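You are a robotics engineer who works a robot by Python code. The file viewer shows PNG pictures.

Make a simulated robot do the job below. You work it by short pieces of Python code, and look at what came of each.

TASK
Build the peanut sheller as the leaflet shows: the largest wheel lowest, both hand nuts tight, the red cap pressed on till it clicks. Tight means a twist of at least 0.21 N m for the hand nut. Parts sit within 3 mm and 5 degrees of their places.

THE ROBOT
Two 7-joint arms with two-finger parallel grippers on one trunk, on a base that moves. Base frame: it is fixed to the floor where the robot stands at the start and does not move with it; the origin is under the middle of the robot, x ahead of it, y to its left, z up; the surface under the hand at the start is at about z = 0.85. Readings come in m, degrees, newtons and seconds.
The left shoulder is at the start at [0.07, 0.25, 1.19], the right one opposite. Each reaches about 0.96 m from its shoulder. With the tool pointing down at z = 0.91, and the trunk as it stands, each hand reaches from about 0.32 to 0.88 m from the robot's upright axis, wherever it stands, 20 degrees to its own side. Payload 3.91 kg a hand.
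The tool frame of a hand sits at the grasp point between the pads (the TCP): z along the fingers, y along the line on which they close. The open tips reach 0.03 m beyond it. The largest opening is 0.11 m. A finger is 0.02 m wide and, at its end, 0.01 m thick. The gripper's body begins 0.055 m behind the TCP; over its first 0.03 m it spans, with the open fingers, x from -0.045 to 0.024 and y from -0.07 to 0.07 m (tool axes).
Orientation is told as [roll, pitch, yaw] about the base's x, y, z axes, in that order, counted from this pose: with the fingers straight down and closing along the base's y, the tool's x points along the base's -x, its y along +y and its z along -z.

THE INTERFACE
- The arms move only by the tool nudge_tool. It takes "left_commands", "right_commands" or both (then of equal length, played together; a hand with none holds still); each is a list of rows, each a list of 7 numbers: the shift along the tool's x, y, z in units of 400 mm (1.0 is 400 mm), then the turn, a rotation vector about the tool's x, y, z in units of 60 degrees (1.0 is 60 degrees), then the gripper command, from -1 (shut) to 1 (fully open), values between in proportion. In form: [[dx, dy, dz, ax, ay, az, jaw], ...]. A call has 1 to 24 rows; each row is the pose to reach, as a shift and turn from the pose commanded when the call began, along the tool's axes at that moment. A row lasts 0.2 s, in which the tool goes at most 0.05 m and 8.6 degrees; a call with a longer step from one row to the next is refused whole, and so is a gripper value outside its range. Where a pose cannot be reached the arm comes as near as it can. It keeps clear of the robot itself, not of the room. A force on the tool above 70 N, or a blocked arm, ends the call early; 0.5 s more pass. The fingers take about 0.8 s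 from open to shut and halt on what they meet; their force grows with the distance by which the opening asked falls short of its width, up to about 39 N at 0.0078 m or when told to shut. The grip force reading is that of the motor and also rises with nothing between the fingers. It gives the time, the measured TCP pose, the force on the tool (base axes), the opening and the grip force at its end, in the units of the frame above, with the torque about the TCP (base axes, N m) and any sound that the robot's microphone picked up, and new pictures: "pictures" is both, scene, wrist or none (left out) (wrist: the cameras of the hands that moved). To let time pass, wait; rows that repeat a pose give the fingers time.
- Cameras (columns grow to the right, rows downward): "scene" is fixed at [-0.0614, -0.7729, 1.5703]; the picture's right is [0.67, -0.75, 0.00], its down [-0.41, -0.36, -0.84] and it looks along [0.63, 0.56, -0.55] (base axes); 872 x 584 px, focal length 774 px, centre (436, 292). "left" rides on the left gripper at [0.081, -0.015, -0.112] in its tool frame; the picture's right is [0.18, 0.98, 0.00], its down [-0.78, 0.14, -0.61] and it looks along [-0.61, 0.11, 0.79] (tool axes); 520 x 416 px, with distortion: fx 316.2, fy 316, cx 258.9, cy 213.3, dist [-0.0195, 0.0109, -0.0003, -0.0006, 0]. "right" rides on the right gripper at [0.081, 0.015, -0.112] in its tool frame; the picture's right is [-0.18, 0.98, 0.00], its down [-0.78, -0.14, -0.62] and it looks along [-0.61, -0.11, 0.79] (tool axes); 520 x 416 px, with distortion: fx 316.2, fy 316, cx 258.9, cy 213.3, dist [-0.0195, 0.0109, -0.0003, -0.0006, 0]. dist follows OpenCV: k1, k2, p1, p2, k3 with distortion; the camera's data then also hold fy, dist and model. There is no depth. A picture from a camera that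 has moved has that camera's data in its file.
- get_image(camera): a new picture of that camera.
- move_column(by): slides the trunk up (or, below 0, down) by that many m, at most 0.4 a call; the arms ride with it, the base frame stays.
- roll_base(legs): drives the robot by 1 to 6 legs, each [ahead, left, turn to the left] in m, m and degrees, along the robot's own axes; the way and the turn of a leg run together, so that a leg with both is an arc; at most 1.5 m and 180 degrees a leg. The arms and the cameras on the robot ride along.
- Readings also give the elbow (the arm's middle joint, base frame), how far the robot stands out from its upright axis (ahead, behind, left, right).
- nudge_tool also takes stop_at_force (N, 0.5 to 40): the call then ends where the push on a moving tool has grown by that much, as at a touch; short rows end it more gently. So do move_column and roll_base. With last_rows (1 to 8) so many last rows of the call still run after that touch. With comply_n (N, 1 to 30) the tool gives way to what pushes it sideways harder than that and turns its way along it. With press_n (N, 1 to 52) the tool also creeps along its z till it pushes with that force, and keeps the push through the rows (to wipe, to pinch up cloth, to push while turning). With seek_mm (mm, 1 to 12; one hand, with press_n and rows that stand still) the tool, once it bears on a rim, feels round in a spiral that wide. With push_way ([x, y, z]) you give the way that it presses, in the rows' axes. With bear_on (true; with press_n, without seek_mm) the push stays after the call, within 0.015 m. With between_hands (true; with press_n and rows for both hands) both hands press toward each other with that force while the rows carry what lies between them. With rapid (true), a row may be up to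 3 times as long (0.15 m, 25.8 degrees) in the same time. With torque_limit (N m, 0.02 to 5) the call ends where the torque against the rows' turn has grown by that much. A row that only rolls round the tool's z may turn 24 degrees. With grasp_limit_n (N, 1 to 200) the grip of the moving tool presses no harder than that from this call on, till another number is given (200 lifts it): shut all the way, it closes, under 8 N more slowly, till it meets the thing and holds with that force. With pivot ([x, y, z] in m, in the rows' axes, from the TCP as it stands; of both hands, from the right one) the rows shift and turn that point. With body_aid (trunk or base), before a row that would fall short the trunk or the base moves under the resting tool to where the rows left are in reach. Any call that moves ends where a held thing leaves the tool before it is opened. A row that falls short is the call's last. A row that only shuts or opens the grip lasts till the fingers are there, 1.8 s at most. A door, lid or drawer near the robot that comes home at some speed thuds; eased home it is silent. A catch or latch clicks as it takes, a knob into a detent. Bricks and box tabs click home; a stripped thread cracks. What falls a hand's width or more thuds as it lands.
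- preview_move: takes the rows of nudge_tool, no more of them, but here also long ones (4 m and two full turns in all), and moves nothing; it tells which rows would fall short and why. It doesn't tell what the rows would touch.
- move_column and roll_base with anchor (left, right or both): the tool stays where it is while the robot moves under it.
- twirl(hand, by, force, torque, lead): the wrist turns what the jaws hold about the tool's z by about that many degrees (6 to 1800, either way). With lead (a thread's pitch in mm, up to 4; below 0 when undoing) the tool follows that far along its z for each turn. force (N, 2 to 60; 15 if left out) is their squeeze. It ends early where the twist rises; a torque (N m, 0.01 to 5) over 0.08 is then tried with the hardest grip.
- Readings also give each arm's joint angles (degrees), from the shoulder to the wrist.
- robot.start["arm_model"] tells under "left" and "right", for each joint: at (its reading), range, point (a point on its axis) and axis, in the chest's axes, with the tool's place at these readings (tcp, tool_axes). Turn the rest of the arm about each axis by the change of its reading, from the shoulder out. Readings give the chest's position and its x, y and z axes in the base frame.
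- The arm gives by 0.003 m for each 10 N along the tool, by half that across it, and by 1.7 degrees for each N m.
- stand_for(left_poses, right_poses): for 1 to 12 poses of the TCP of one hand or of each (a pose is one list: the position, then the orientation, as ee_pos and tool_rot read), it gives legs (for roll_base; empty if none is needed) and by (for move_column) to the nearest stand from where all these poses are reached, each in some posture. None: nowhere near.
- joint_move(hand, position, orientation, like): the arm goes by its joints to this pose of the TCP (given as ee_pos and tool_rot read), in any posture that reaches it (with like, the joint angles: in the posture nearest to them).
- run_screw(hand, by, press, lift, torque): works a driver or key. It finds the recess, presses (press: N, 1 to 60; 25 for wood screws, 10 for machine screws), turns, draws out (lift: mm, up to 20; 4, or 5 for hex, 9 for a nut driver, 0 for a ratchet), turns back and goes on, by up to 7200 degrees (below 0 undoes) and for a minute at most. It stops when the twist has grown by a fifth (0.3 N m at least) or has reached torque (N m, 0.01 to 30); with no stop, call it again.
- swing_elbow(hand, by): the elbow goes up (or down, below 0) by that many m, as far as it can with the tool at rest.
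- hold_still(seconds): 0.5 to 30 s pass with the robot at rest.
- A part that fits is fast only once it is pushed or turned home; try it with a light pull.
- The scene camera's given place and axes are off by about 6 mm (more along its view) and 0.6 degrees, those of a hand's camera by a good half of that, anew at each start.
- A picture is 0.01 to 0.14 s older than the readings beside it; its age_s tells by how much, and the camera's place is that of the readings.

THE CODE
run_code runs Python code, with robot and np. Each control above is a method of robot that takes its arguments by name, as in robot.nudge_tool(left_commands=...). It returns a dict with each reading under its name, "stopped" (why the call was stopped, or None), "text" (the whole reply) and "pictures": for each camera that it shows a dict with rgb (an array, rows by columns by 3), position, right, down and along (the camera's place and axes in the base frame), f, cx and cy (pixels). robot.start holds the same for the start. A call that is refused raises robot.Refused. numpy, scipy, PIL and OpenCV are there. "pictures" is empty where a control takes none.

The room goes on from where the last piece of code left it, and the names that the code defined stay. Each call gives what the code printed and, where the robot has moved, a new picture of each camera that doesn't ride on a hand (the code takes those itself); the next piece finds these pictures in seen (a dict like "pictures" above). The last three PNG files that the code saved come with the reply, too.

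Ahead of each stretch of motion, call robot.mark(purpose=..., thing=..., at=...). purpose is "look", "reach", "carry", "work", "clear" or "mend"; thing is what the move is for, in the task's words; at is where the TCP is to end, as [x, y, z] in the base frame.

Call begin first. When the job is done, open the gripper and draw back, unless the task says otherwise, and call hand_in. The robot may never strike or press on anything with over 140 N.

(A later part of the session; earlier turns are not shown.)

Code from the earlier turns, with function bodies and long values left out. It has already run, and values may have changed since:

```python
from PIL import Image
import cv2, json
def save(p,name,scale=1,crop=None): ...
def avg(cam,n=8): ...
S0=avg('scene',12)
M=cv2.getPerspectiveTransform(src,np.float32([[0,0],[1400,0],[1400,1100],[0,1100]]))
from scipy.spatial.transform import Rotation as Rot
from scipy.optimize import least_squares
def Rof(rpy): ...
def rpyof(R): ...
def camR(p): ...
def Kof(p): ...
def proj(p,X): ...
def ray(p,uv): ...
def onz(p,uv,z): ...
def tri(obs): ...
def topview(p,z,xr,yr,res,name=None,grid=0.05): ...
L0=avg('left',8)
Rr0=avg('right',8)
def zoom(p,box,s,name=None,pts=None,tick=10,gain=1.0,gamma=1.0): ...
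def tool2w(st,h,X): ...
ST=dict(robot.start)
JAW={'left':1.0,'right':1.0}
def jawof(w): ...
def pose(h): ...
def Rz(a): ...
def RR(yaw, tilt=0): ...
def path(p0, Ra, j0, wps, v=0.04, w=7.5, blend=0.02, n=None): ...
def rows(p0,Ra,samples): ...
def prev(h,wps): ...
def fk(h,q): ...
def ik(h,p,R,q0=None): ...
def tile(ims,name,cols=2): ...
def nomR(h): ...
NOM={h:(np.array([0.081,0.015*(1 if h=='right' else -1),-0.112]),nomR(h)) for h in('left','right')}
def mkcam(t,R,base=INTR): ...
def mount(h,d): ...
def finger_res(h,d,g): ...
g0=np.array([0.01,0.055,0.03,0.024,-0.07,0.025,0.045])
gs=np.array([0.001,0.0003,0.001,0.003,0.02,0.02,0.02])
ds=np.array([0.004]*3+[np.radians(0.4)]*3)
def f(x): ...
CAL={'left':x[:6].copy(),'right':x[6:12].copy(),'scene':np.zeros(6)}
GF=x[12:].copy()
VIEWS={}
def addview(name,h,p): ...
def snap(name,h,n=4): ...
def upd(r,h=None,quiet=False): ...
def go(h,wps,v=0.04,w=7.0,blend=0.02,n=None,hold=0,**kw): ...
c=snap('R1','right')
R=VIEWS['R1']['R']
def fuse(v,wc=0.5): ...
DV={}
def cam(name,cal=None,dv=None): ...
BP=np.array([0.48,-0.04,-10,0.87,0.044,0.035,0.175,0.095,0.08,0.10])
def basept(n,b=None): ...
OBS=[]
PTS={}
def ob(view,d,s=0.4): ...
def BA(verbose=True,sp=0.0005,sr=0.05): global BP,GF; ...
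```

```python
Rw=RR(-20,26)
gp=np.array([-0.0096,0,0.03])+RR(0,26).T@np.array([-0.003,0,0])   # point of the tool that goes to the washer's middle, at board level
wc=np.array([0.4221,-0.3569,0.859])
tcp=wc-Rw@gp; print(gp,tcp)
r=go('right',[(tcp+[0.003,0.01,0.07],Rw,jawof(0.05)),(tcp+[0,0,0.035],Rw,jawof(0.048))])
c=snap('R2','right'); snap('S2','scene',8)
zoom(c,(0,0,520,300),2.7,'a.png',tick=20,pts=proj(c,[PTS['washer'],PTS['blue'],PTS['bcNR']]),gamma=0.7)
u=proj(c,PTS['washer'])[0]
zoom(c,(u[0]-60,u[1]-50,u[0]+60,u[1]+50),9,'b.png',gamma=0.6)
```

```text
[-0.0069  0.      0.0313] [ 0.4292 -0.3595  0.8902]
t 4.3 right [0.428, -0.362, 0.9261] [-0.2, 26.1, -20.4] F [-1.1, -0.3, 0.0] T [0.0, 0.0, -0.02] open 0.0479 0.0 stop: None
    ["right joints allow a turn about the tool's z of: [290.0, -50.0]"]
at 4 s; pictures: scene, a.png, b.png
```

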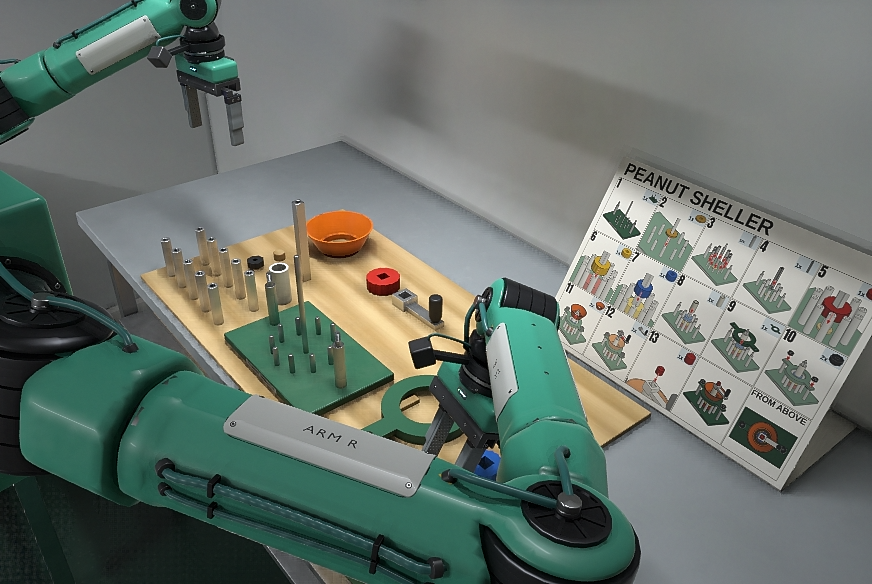

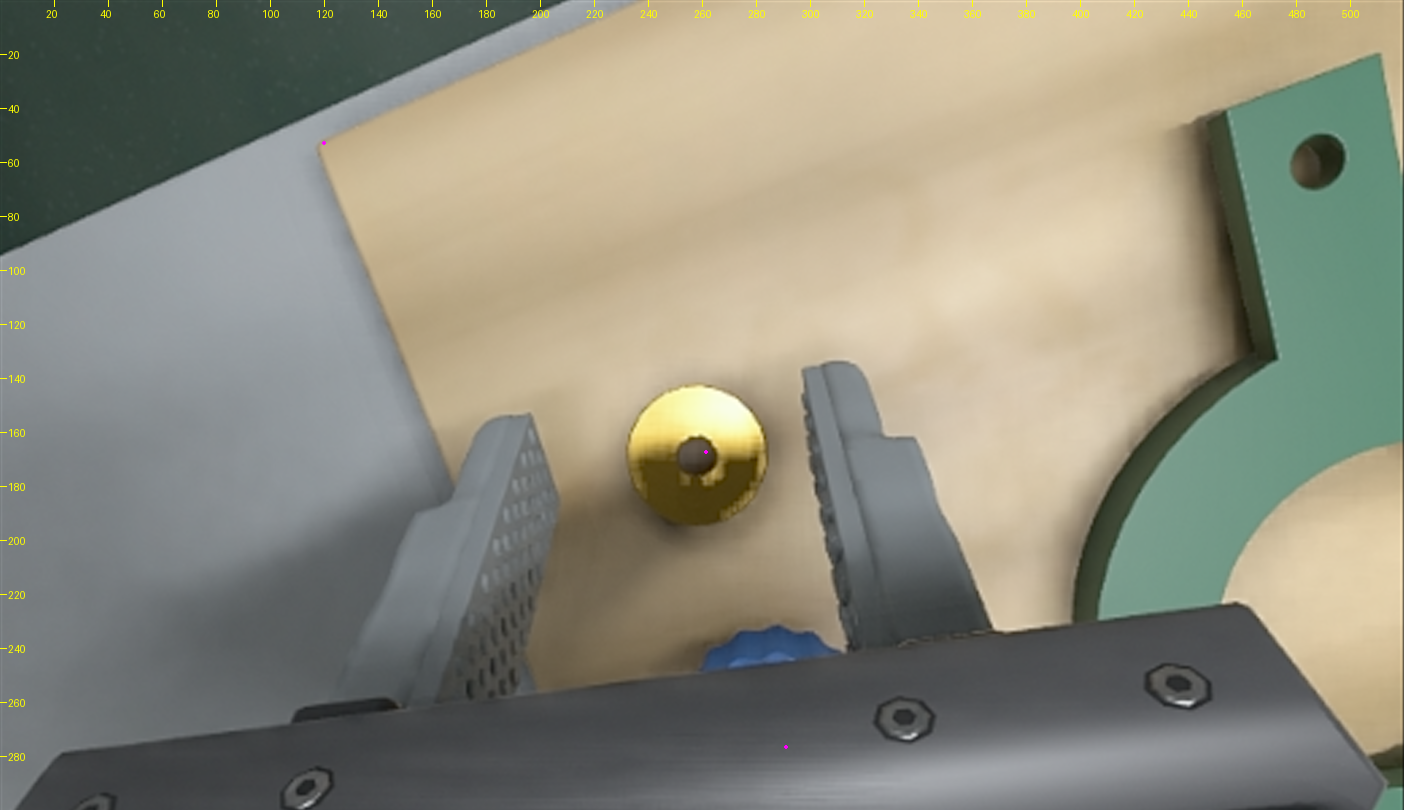

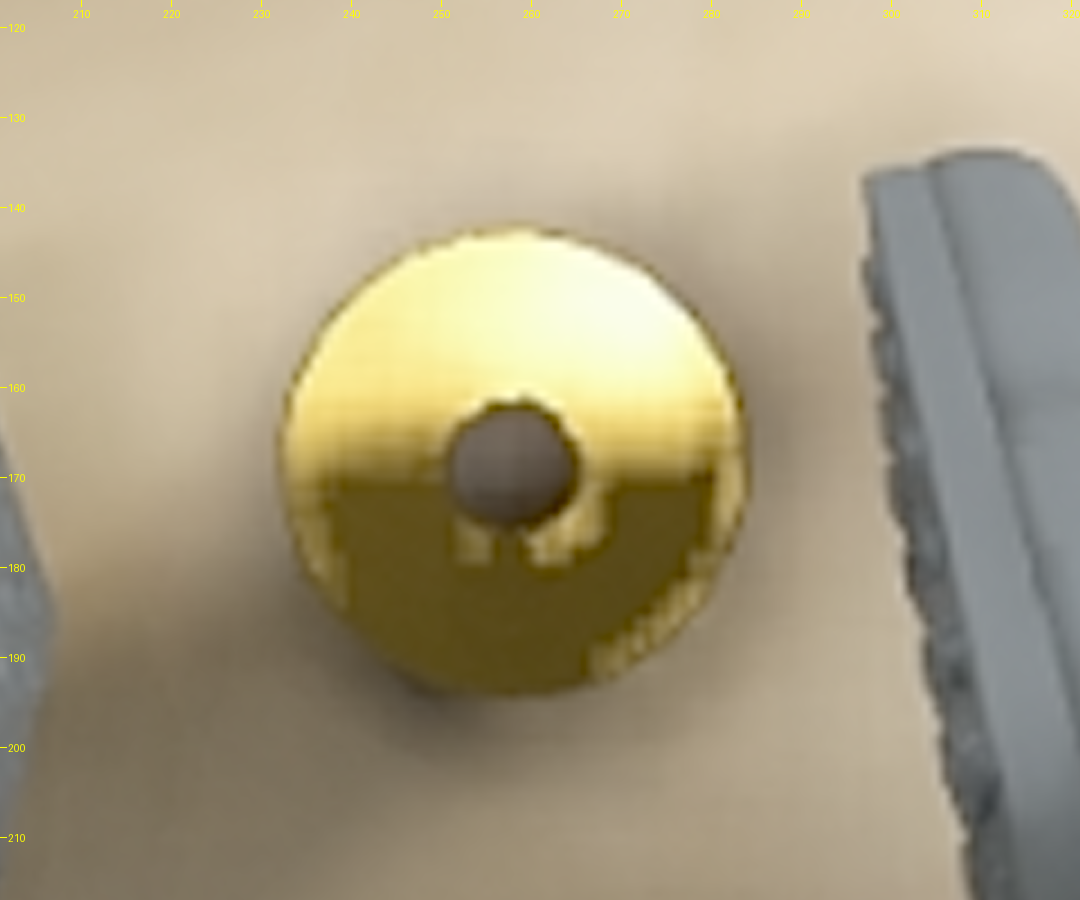

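```python
c=cam('S2')
names=['#pt%d'%k for k in range(10)]+['#rt','#rb','#shL','#shR','#stL','#stR','#sbL','#sbR']
zoom(c,(215,245,405,420),7,'a.png',pts=proj(c,[basept(n) for n in names]))
w=cv2.warpPerspective(c['rgb'].astype(np.float32),M,(1400,1100),flags=cv2.INTER_CUBIC)
Image.fromarray(np.clip(w,0,255).astype(np.uint8)).crop((0,680,900,1060)).resize((1440,608),Image.LANCZOS).save('leaf.png')
zoom(c,(150,190,300,335),9,'b.png')
v=VIEWS['R2']; print(fuse(v,0),fuse(v,1)[0])
```

```text
(array([ 0.428 , -0.362 ,  0.9261]), array([[-0.8423,  0.347 , -0.4124],
       [ 0.3129,  0.9379,  0.15  ],
       [ 0.4388, -0.0027, -0.8986]])) [ 0.428  -0.3611  0.9259]
at 4 s; pictures: a.png, leaf.png, b.png
```

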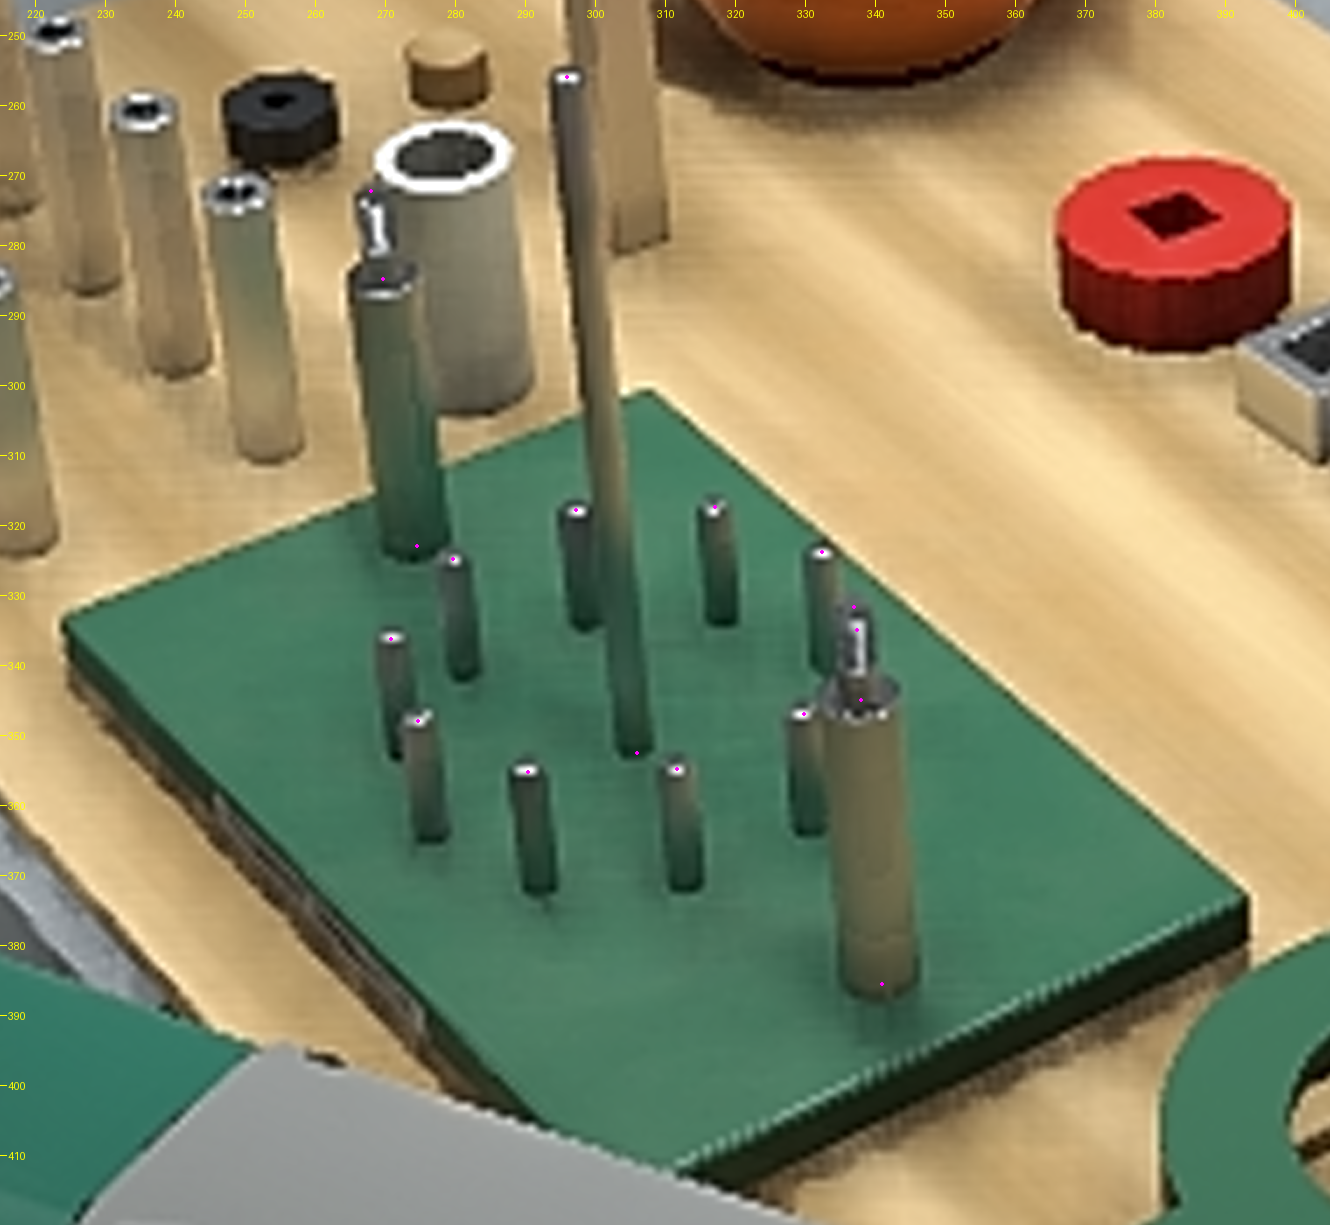

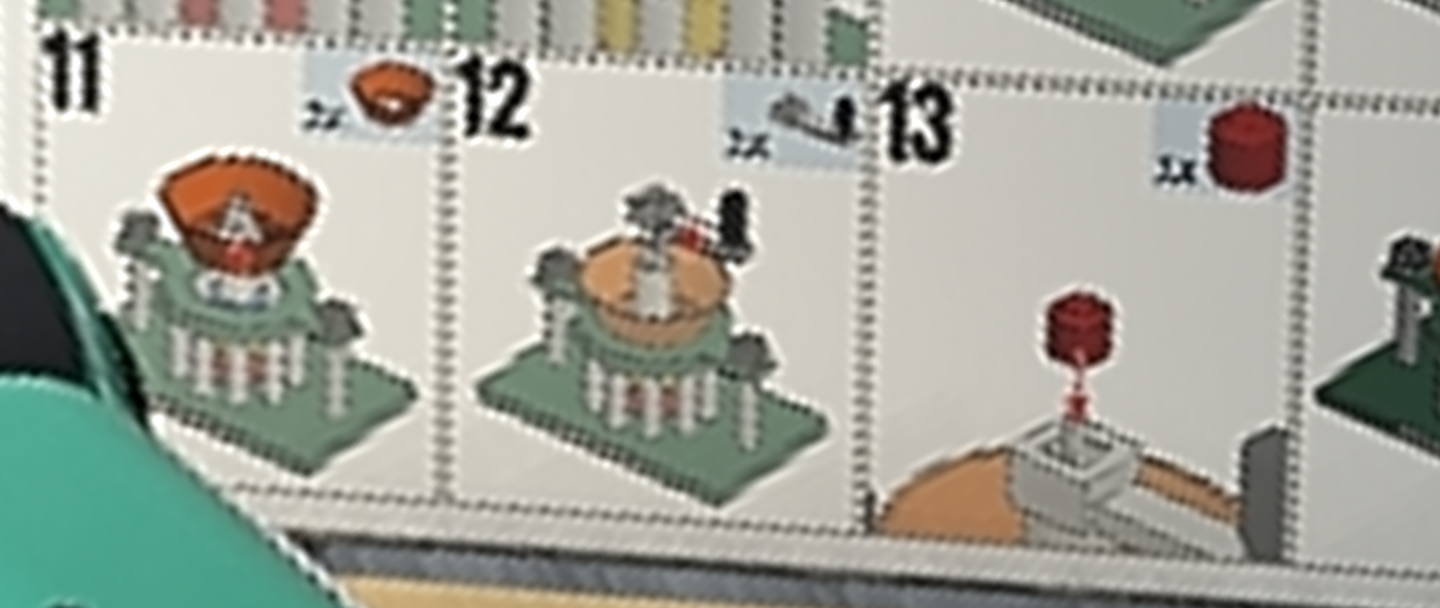

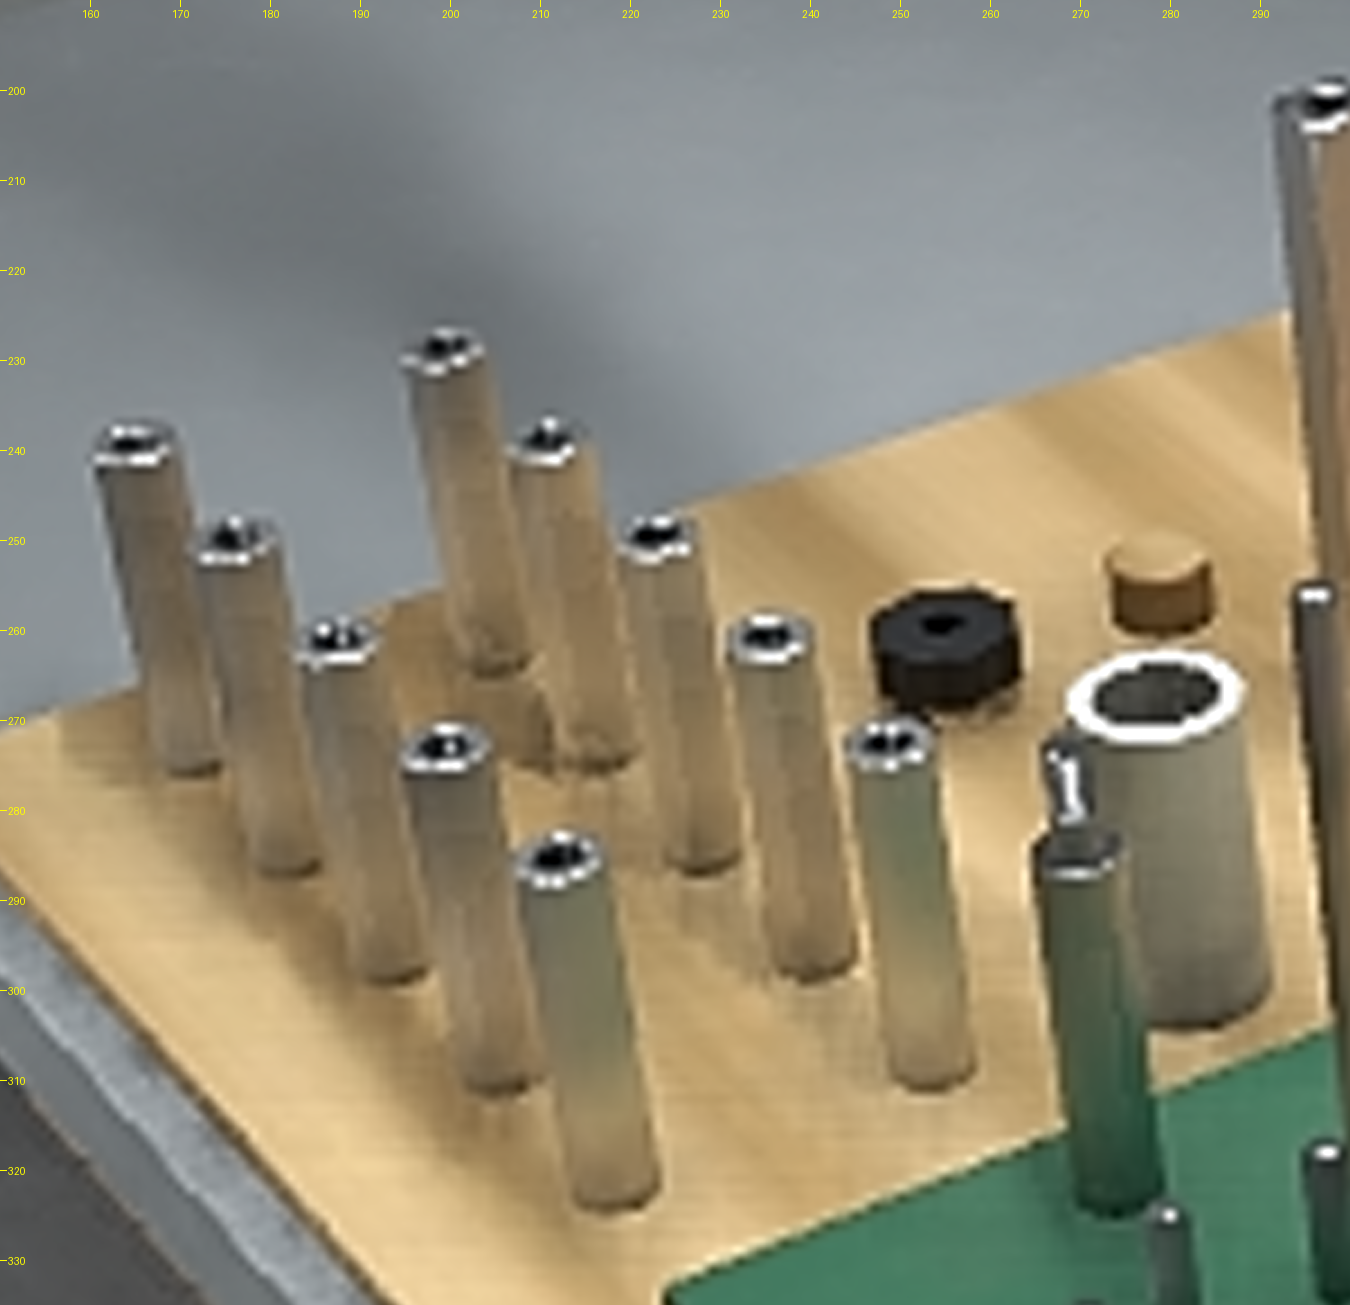

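```python
ob('S2',{'#pt5':(274.6,347.8),'#pt6':(290.2,355.1),'#pt7':(311.6,354.8),'#pt8':(329.7,346.9),'#shR':(338,344.8)},0.4)
ob('S2',{'#rb':(305.4,351.7),'#sbR':(340.3,384.0),'#sbL':(274.3,322.3),'#pb6':(292.1,371.2),'#pb7':(313,370.7),'#pb5':(276.7,364),'#pb3':(281.3,340.8)},0.5)
ob('R2',{'washer':(258.0,168.3),'bcNR':(117.3,53.8),'brN':(488.3,59.6),'brc1':(454.2,40.7),'brc2':(511,19.4),'brc3':(473,132.6)},0.5)
ob('R1',{'brN':(278.3,126.7),'brc1':(261.5,115.8),'brc2':(288.5,108.2),'brc3':(272,163)},0.5)
ob('R0',{'brc3':(199.3,28.2)},0.8)
BA()
c=cam('R2'); z=PTS['washer'][2]
print(np.linalg.norm(np.diff(onz(c,[(232,168),(284.3,168)],z),axis=0)),np.linalg.norm(np.diff(onz(c,[(250.6,168.5),(265.3,168.5)],z),axis=0)))
```

```text
L0 rms 0.21 {} [ 0. -0.  0.]
R0 rms 0.27 {} [-0.5 -0.5  0.1]
R1 rms 0.33 {} [0.5 0.1 0. ]
R2 rms 0.12 {} [ 0.   0.5 -0.2]
S1 rms 0.19 {} 
S2 rms 0.26 {} 
left [ 0.2822 -0.2539 -6.2035] [-0.3337 -0.3247  0.1232]
right [-6.0883  2.786   3.5978] [ 0.0389 -0.3925 -0.1675]
scene [-7.6366 -2.3907  2.7159] [-0.4944 -0.3897 -0.1383]
BP [ 0.4883 -0.0347 -9.7687  0.8741  0.0479  0.0299  0.1637  0.0947  0.0694  0.0915] 
sd [0.0007 0.0011 0.0964 0.0019 0.0003 0.0004 0.0009 0.0005 0.0007 0.0009]
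{'bcNR': [0.3207, -0.3995, 0.8578], 'blue': [0.4859, -0.3726, 0.8798], 'brN': [0.4304, -0.2271, 0.8742], 'brc1': [0.4136, -0.2381, 0.8742], 'brc2': [0.4184, -0.211, 0.8738], 'brc3': [0.4605, -0.2471, 0.8745], 'nutL': [0.6049, 0.2392, 0.8719], 'nutR': [0.6772, -0.2201, 0.8744], 'peg': [0.6522, 0.2334, 0.869], 'washer': [0.4217, -0.3586, 0.8622]}
0.03205546397700214 0.009012396649091172
at 4 s; pictures: none, as the robot has not moved
```

```python
LAST={'right':'R2','left':'L0'}; CNT={'right':2,'left':0}
def vpose(name):
    v=VIEWS[name]
    if 'fp' not in v: v['fp'],v['fR']=fuse(v)
    e=DV.get(name,np.zeros(6)); return v['fp']+e[:3],Rot.from_rotvec(e[3:]).as_matrix()@v['fR']
def pose(h): return vpose(LAST[h])
def addview(name,h,p):
    v=dict(rgb=p['rgb'].astype(np.float32),h=h,raw={k:p[k] for k in('position','right','down','along')})
    if h!='scene': v['p'],v['R']=np.array(ST[h+'_ee_pos'],float),Rof(ST[h+'_tool_rot']); v['open']=ST[h+'_opening']
    VIEWS[name]=v; return v
def after(r,h,n=3):
    upd(r,h)
    for hh in ([h] if h else['left','right']):
        CNT[hh]+=1; nm=hh[0].upper()+str(CNT[hh]); snap(nm,hh,n); LAST[hh]=nm
        print('   view',nm,'fused',vpose(nm)[0],rpyof(vpose(nm)[1]).round(2))
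    return r
def run(h,sm,**kw):
    p0,Ra=pose(h); r=robot.nudge_tool(**{h+'_commands':rows(p0,Ra,sm)},**kw)
    if not r['stopped'] or kw.get('last_rows'): JAW[h]=sm[-1][2]
    return after(r,h)
def go(h,wps,v=0.04,w=7.0,blend=0.02,n=None,hold=0,**kw):
    p0,Ra=pose(h); sm=path(p0,Ra,JAW[h],wps,v,w,blend,n); sm+= [sm[-1]]*hold
    return run(h,sm,**kw)
def line(a,b,step,R,j):
    a=np.array(a,float);b=np.array(b,float); n=max(1,int(np.ceil(np.linalg.norm(b-a)/step-1e-6)))
    return [(a+(b-a)*(i+1)/n,R,j) for i in range(n)]
h='right'; p0,Ra=pose(h)
wc=PTS['washer'].copy(); wc[2]=0.857
tcp=wc-Rw@gp; print(p0,tcp)
a=tcp+[0,0,0.008]
sm=line(p0,a,0.005,Rw,JAW[h])+line(a,tcp-[0,0,0.006],0.001,Rw,JAW[h])
r=run(h,sm,stop_at_force=2.5)
c=cam(LAST[h]); zoom(c,(170,100,350,240),7,'b.png',gamma=0.6)
```

```text
[ 0.428  -0.3611  0.9258] [ 0.4287 -0.3612  0.8882]
t 7.8 right [0.4284, -0.3576, 0.8899] [-0.1, 26.0, -19.9] F [0.8, -0.2, 0.6] T [-0.01, -0.02, -0.01] open 0.0479 0.2 stop: stopped in row 15 (right hand): the force on the tool changed by as much as was asked; the commanded pose now lies on the row's line, as far along as the tool got
    ["right joints allow a turn about the tool's z of: [290.0, -50.0]", "stopped in row 15 (right hand): the force on the tool changed by as much as was asked; the commanded pose now lies on the row's line, as far along as the tool got"]
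   view R3 fused [ 0.4278 -0.3587  0.8906] [ -0.11  26.09 -19.84]
at 8 s; pictures: scene, b.png
```

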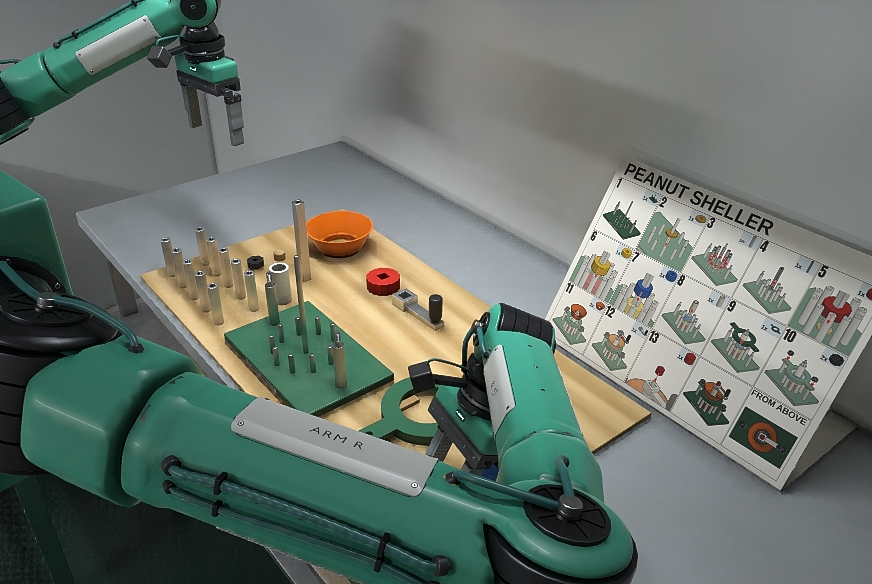

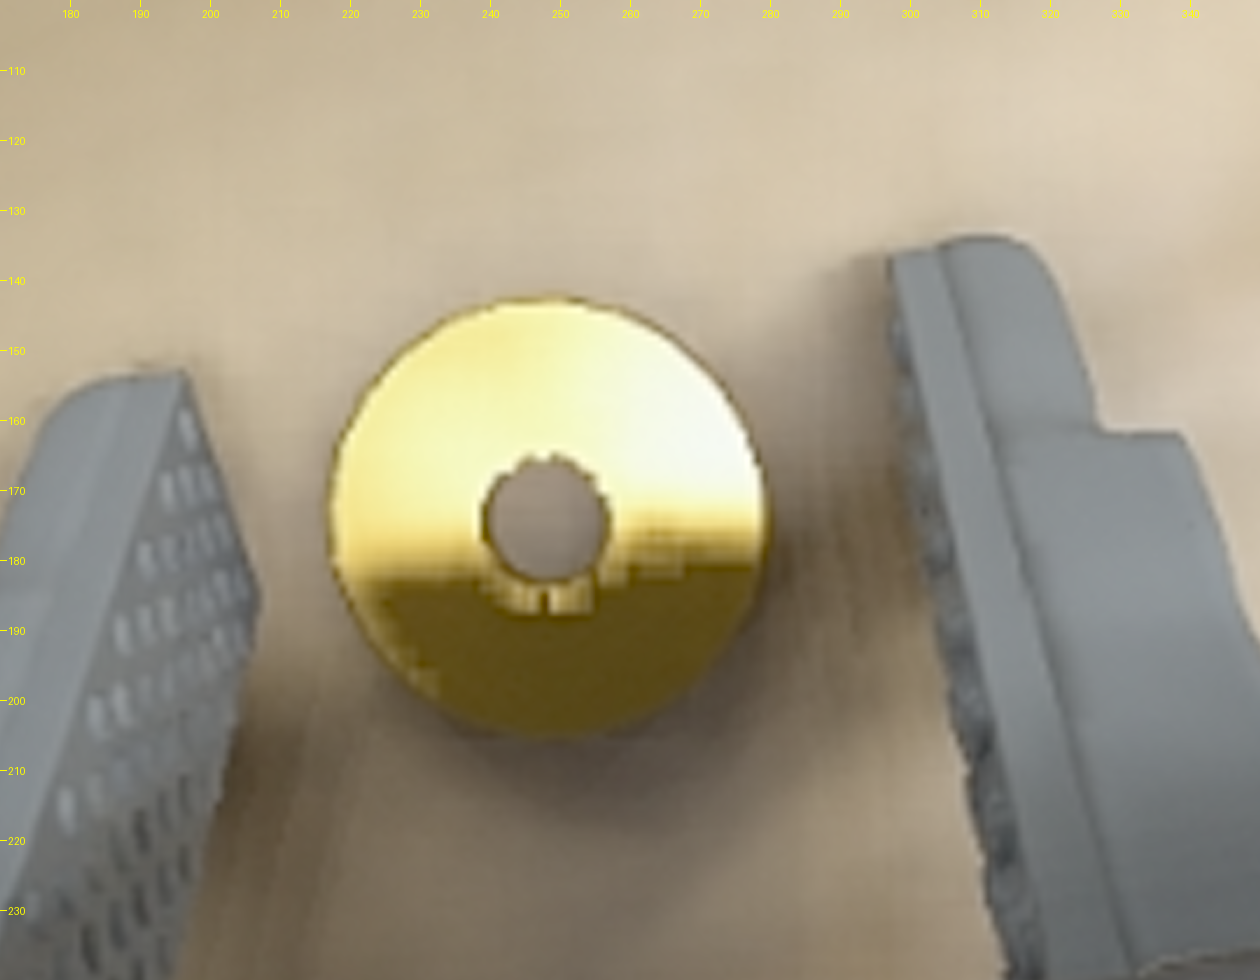

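```python
c=cam('R3'); p0,Ra=pose('right')
wt=onz(c,(248.0,173.9),0.864); print(wt, Rz(-20).T@(wt-(p0+Ra@gp)), np.linalg.norm(np.diff(onz(c,[(216.6,173.5),(279.6,173.5)],0.864),axis=0)))
e=wt-(p0+Ra@gp); e[2]=0.0004
robot.mark(purpose='reach',thing='brass washer',at=list(map(float,p0+e)))
sm=[(p0+e,Ra,jawof(0.042)),(p0+e,Ra,jawof(0.036)),(p0+e,Ra,-1.0)]
r=run('right',sm,grasp_limit_n=15)
c=cam(LAST[h]); zoom(c,(170,100,350,240),7,'b.png',gamma=0.6)
```

```text
[ 0.4202 -0.358   0.864 ] [ 0.0002 -0.0019  0.0045] 0.031531924753581415
t 9.2 right [0.4278, -0.3609, 0.8903] [0.0, 25.9, -19.8] F [0.0, -0.2, -0.3] T [-0.02, 0.0, 0.01] open 0.0311 12.7 stop: None
    ["right joints allow a turn about the tool's z of: [290.0, -50.0]"]
   view R4 fused [ 0.4276 -0.3612  0.891 ] [ -0.01  25.95 -19.76]
at 9 s; pictures: scene, b.png
```

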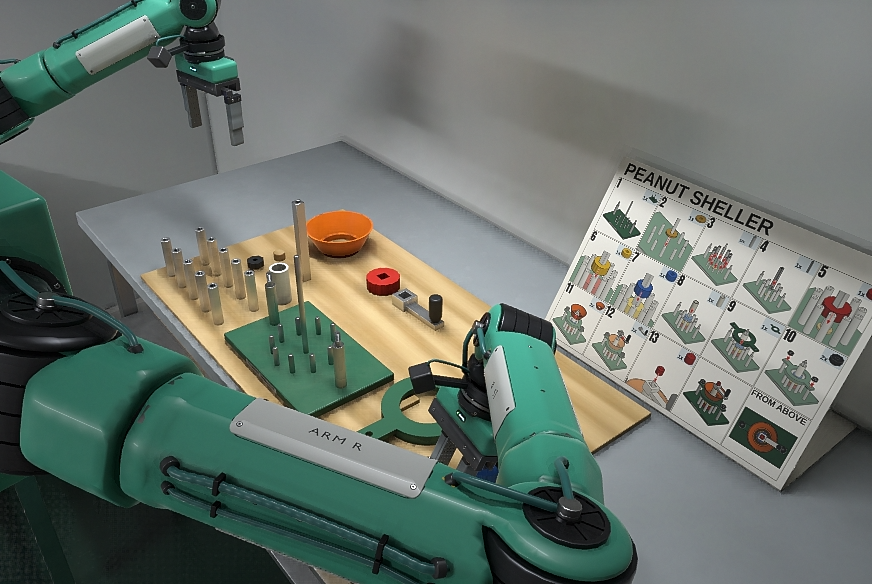

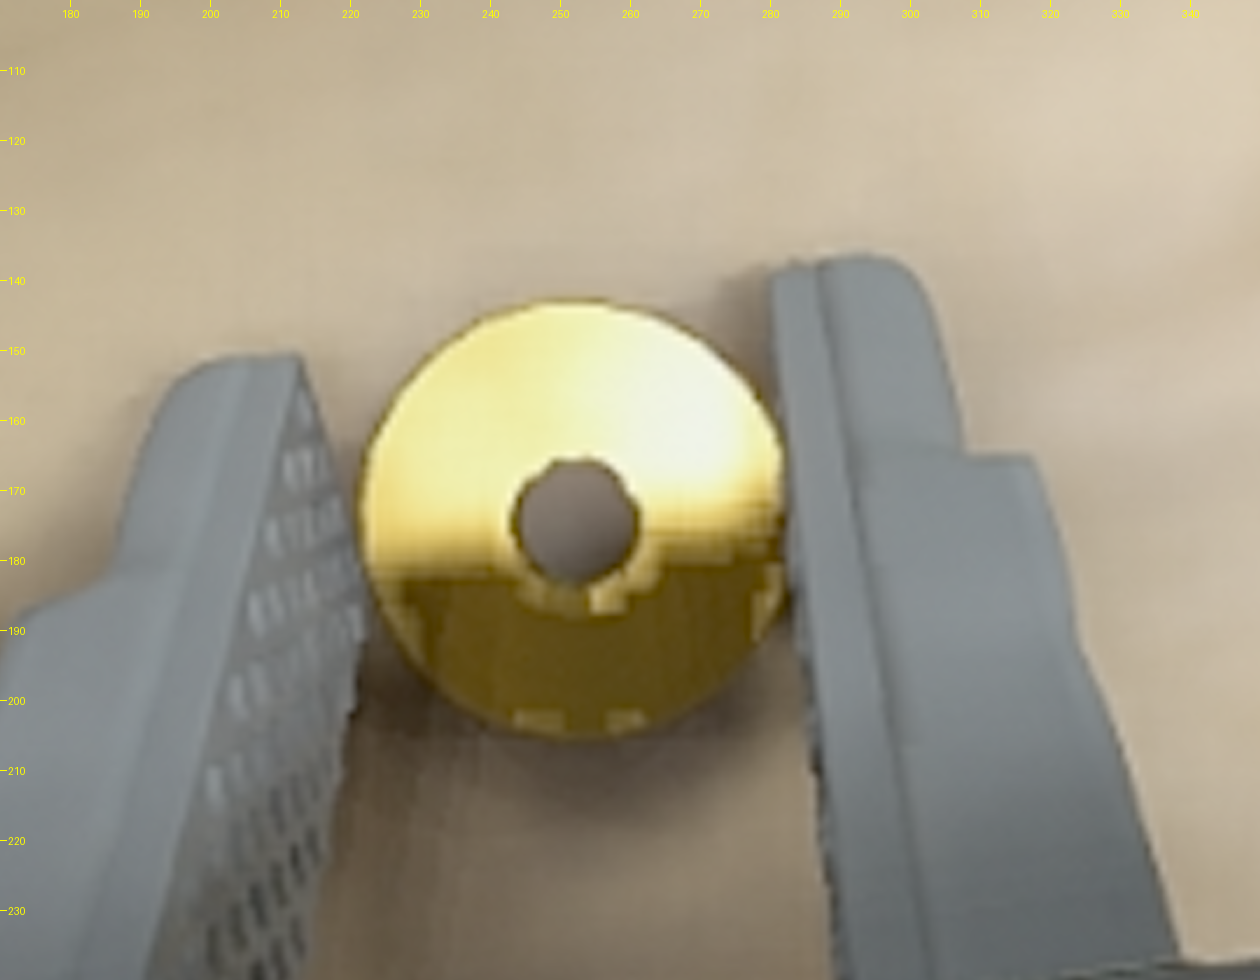

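```python
c=cam('R4'); p0,Ra=pose('right')
wt=onz(c,(252.3,174.2),0.8625); WT=Ra.T@(wt-p0); print(WT)
rt=basept('#rt'); tgt=rt+[0,0,0.02]-Rw@WT
robot.mark(purpose='carry',thing='brass washer onto the centre rod',at=list(map(float,tgt-[0,0,0.14])))
r=go('right',[(p0+[0,0,0.06],Rw),([0.45,-0.26,1.07],Rw),(tgt+[-0.005,-0.06,0.005],Rw)],blend=0.05,hold=1)
c=cam(LAST['right'])
zoom(c,(120,0,520,270),3.5,'a.png',pts=proj(c,[basept(n) for n in names]),tick=20)
```

```text
[-0.0064  0.      0.0286]
t 12.0 right [0.4883, -0.0936, 1.0903] [0.0, 25.9, -20.2] F [-1.0, 0.0, -0.9] T [0.0, 0.02, 0.01] open 0.0311 12.5 stop: None
    ["right joints allow a turn about the tool's z of: [300.0, -90.0]"]
   view R5 fused [ 0.4886 -0.0932  1.0901] [  0.02  25.85 -20.23]
at 12 s; pictures: scene, a.png
```

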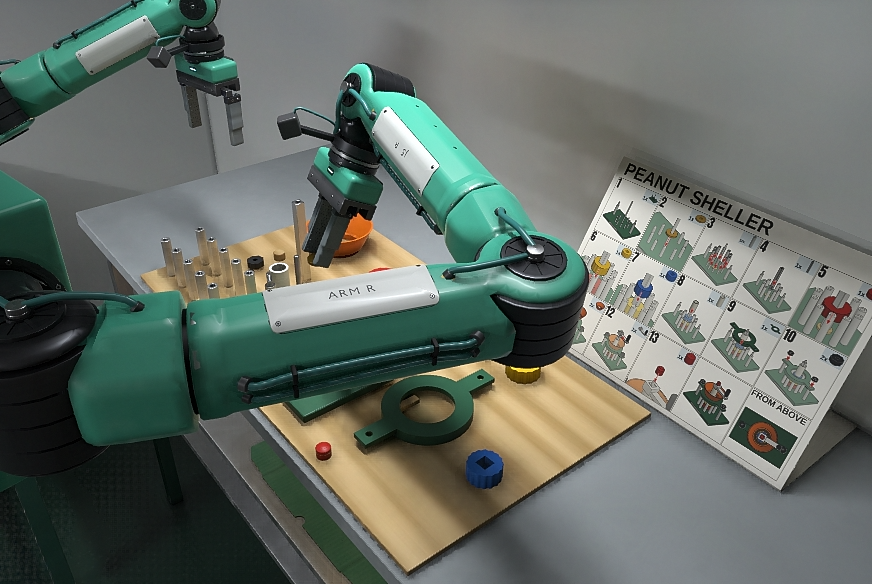

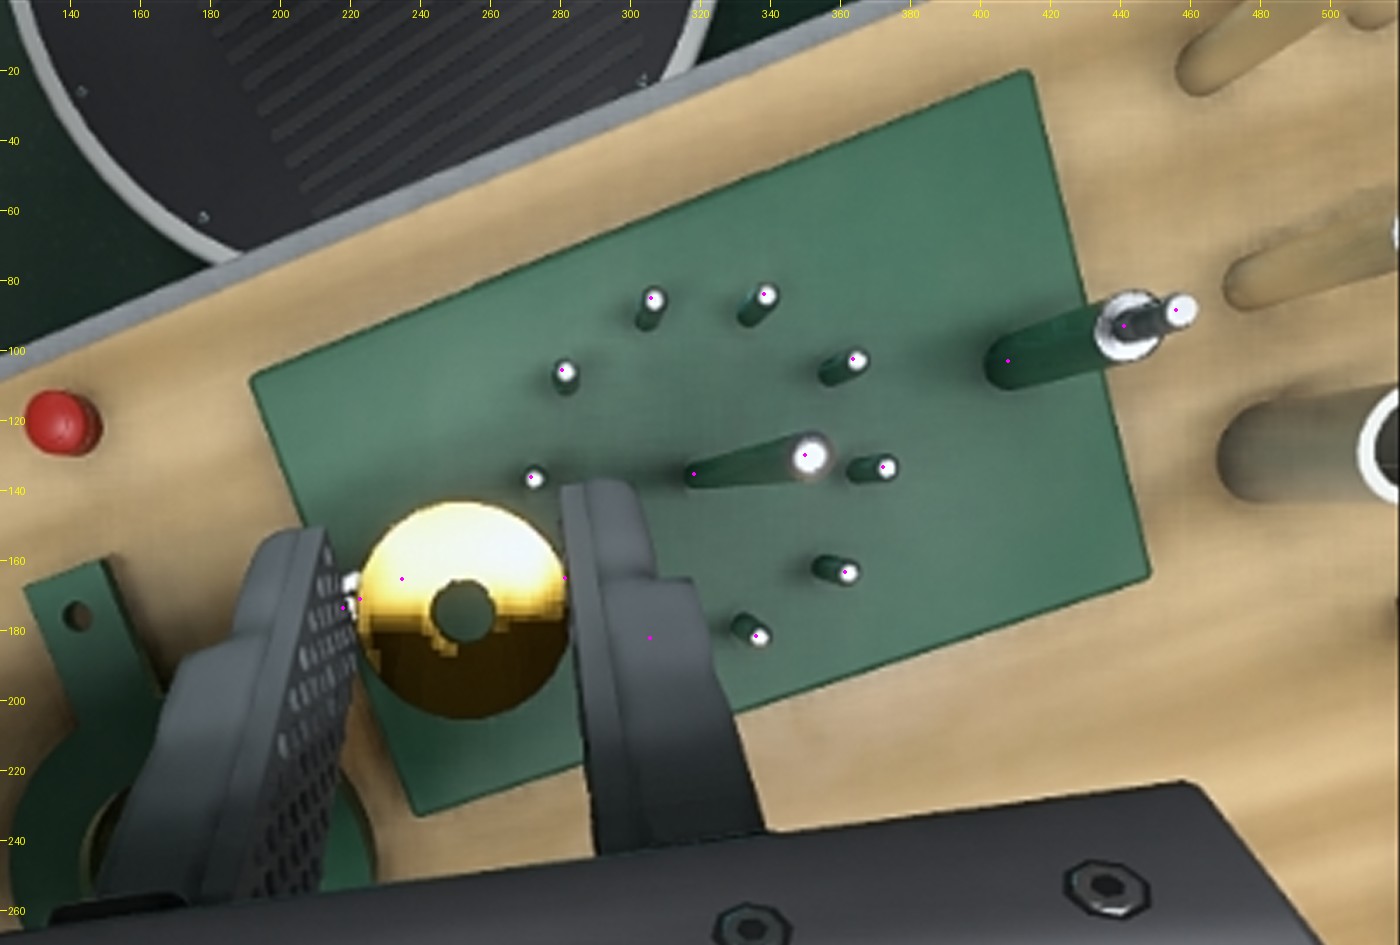

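```python
def blob(c,uv,rad,search=3):
    g=c['rgb'].min(2); H,W=g.shape; u=np.array(uv,float)
    if not(rad+1<u[0]<W-rad-1 and rad+1<u[1]<H-rad-1): return None
    yy,xx=np.mgrid[0:H,0:W]
    for it in range(4):
        m=(xx-u[0])**2+(yy-u[1])**2<=(rad+(search if it==0 else 1))**2
        hi=np.percentile(g[m],97); lo=np.percentile(g[m],15)
        if hi<120 or hi-lo<50: return None
        w=np.clip((g[m]-(lo+0.45*(hi-lo)))/(0.3*(hi-lo)),0,1); u=np.array([(w*xx[m]).sum(),(w*yy[m]).sum()])/w.sum()
    return u,np.sqrt(w.sum()/np.pi)
def autoobs(view,ns,s=0.25,maxd=3.5):
    c=cam(view); out={}
    for n in ns:
        X=basept(n); u=proj(c,X)[0]; d=(X-c['position'])@c['along']; rr={'p':0.0025,'r':0.003,'s':0.004}[n[1]]*c['f']/d
        b=blob(c,u,rr*1.3)
        if b is not None and np.linalg.norm(b[0]-u)<maxd and 0.65*rr<b[1]<1.35*rr: out[n]=b[0]
        print(n,None if b is None else((b[0]-u).round(1),round(b[1]/rr,2)),end='; ')
    print(); ob(view,out,s); return out
autoobs('R5',['#pt%d'%k for k in range(1,8)]+['#rt','#stL'])
ob('R5',{'cap':(136.5,121),'brN':(142,176)},0.7); ob('R1',{'cap':(281.7,61.5)},0.7)
ob('R5',{'#sbL':(408.3,103.7)},0.7)
BA()
h='right'; rt=basept('#rt'); p0,Ra=pose(h)
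tgt=rt+[0,0,0.004+0.008]-Rw@WT
r=go('right',[(tgt+[0,0,0.008],Rw),(tgt,Rw)],v=0.025,blend=0.008,hold=2)
c=cam(LAST['right'])
zoom(c,(170,100,350,240),7,'a.png',pts=proj(c,[basept(n) for n in names]))
```

```text
#pt1 (array([1.1, 0.2]), np.float64(0.81)); #pt2 (array([1.1, 0.3]), np.float64(0.85)); #pt3 (array([1. , 0.3]), np.float64(0.83)); #pt4 (array([0.9, 0.4]), np.float64(0.84)); #pt5 (array([0.8, 0.5]), np.float64(0.82)); #pt6 (array([0.9, 0.4]), np.float64(0.83)); #pt7 (array([0.9, 0.5]), np.float64(0.77)); #rt (array([1.4, 0.6]), np.float64(0.79)); #stL (array([ 1.7, -0.1]), np.float64(0.77)); 
L0 rms 0.21 {} [ 0. -0.  0.]
R0 rms 0.28 {} [-0.4 -0.4  0.2]
R1 rms 0.33 {} [0.7 0.2 0. ]
R2 rms 0.12 {} [ 0.1  0.4 -0.2]
R5 rms 0.22 {} [-0.3 -0.1 -0.1]
S1 rms 0.20 {} 
S2 rms 0.28 {} 
left [ 0.1691 -0.302  -6.0689] [-0.3482 -0.3121  0.1069]
right [-6.2203  2.8641  3.743 ] [ 0.0541 -0.375  -0.1264]
scene [-8.6859 -3.3543  3.4948] [-0.5016 -0.3816 -0.1566]
BP [ 0.4887 -0.0343 -9.7616  0.8731  0.0481  0.03    0.1641  0.095   0.0697  0.0923] 
sd [0.0005 0.0006 0.0762 0.0014 0.0002 0.0003 0.0007 0.0003 0.0005 0.0006]
{'bcNR': [0.3205, -0.3999, 0.857], 'blue': [0.4862, -0.373, 0.8789], 'brN': [0.4305, -0.227, 0.8735], 'brc1': [0.4138, -0.2381, 0.8736], 'brc2': [0.4185, -0.2109, 0.8733], 'brc3': [0.4607, -0.2471, 0.8739], 'cap': [0.3757, -0.1998, 0.8694], 'nutL': [0.605, 0.2392, 0.8715], 'nutR': [0.6779, -0.2201, 0.8735], 'peg': [0.6523, 0.2335, 0.8686], 'washer': [0.4217, -0.3588, 0.8613]}
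t 13.9 right [0.4955, -0.0381, 1.077] [-0.1, 25.9, -19.8] F [-0.5, 0.6, 0.0] T [0.0, 0.0, 0.0] open 0.0311 12.4 stop: None
    ["right joints allow a turn about the tool's z of: [300.0, -90.0]"]
   view R6 fused [ 0.4955 -0.0378  1.0777] [ -0.14  25.94 -19.78]
at 14 s; pictures: scene, a.png
```

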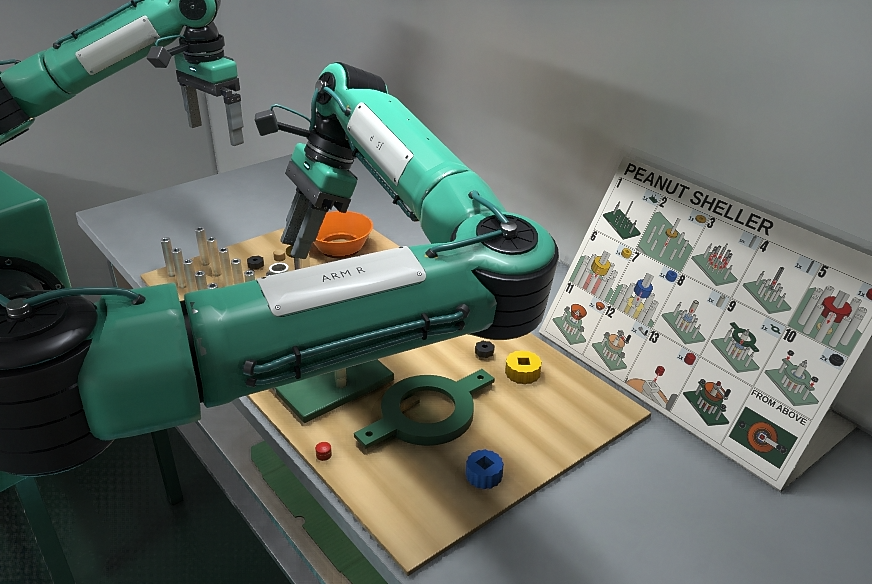

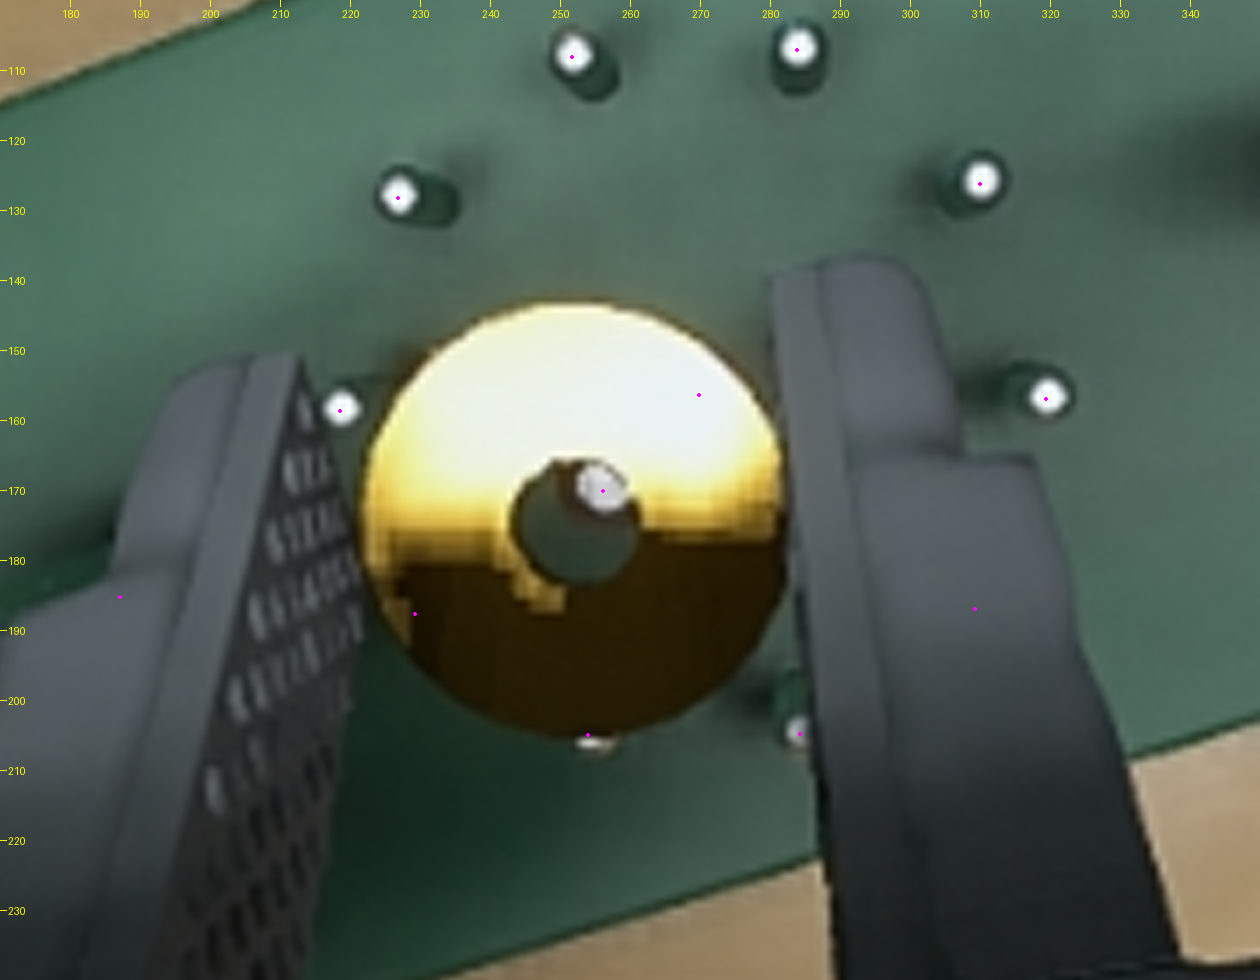

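```python
autoobs('R6',['#pt%d'%k for k in range(2,8)]); ob('R6',{'#rt':(255.9,169.4)},0.4); BA(False)
h='right'; c=cam('R6'); p0,Ra=pose(h); rt=basept('#rt')
wn=p0+Ra@WT; rv=onz(c,(255.9,169.4),rt[2]); print(wn,rt,rv,ST['right_elbow'])
e=rv-wn; e[2]=0
a=p0+e
sm=[(a-[0,0,0.002],Ra,-1),(a-[0,0,0.004],Ra,-1)]+line(a-[0,0,0.004],a-[0,0,0.020],0.002,Ra,-1)
dz=wn[2]-(rt[2]-0.143)
sm+=line(a-[0,0,0.020],a-[0,0,dz],0.011,Ra,-1); print(len(sm))
r=run(h,sm,stop_at_force=3)
c=cam(LAST['right'])
zoom(c,(60,0,460,300),3.2,'a.png',pts=proj(c,[basept(n) for n in names]),tick=20)
```

```text
#pt2 (array([ 0.2, -0.5]), np.float64(0.8)); #pt3 (array([ 0.2, -0.7]), np.float64(0.78)); #pt4 (array([ 0.2, -0.6]), np.float64(0.81)); #pt5 (array([ 0.3, -0.5]), np.float64(0.8)); #pt6 (array([ 0.1, -0.4]), np.float64(0.8)); #pt7 (array([ 0.1, -0.3]), np.float64(0.8)); 
[ 0.4894 -0.0357  1.0491] [ 0.4886 -0.0342  1.0374] [ 0.4885 -0.0344  1.0374] [0.4383, -0.4076, 1.1863]
23
t 15.4 right [0.4963, -0.038, 1.0718] [-0.1, 25.9, -19.8] F [-0.5, 0.0, -0.9] T [0.0, -0.02, -0.01] open 0.0311 12.7 stop: stopped in row 5 (right hand): the force on the tool changed by as much as was asked; the commanded pose now lies on the row's line, as far along as the tool got
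    ["right joints allow a turn about the tool's z of: [300.0, -90.0]", "stopped in row 5 (right hand): the force on the tool changed by as much as was asked; the commanded pose now lies on the row's line, as far along as the tool got"]
   view R7 fused [ 0.4962 -0.0386  1.0722] [  0.    25.92 -19.7 ]
at 15 s; pictures: scene, a.png
```

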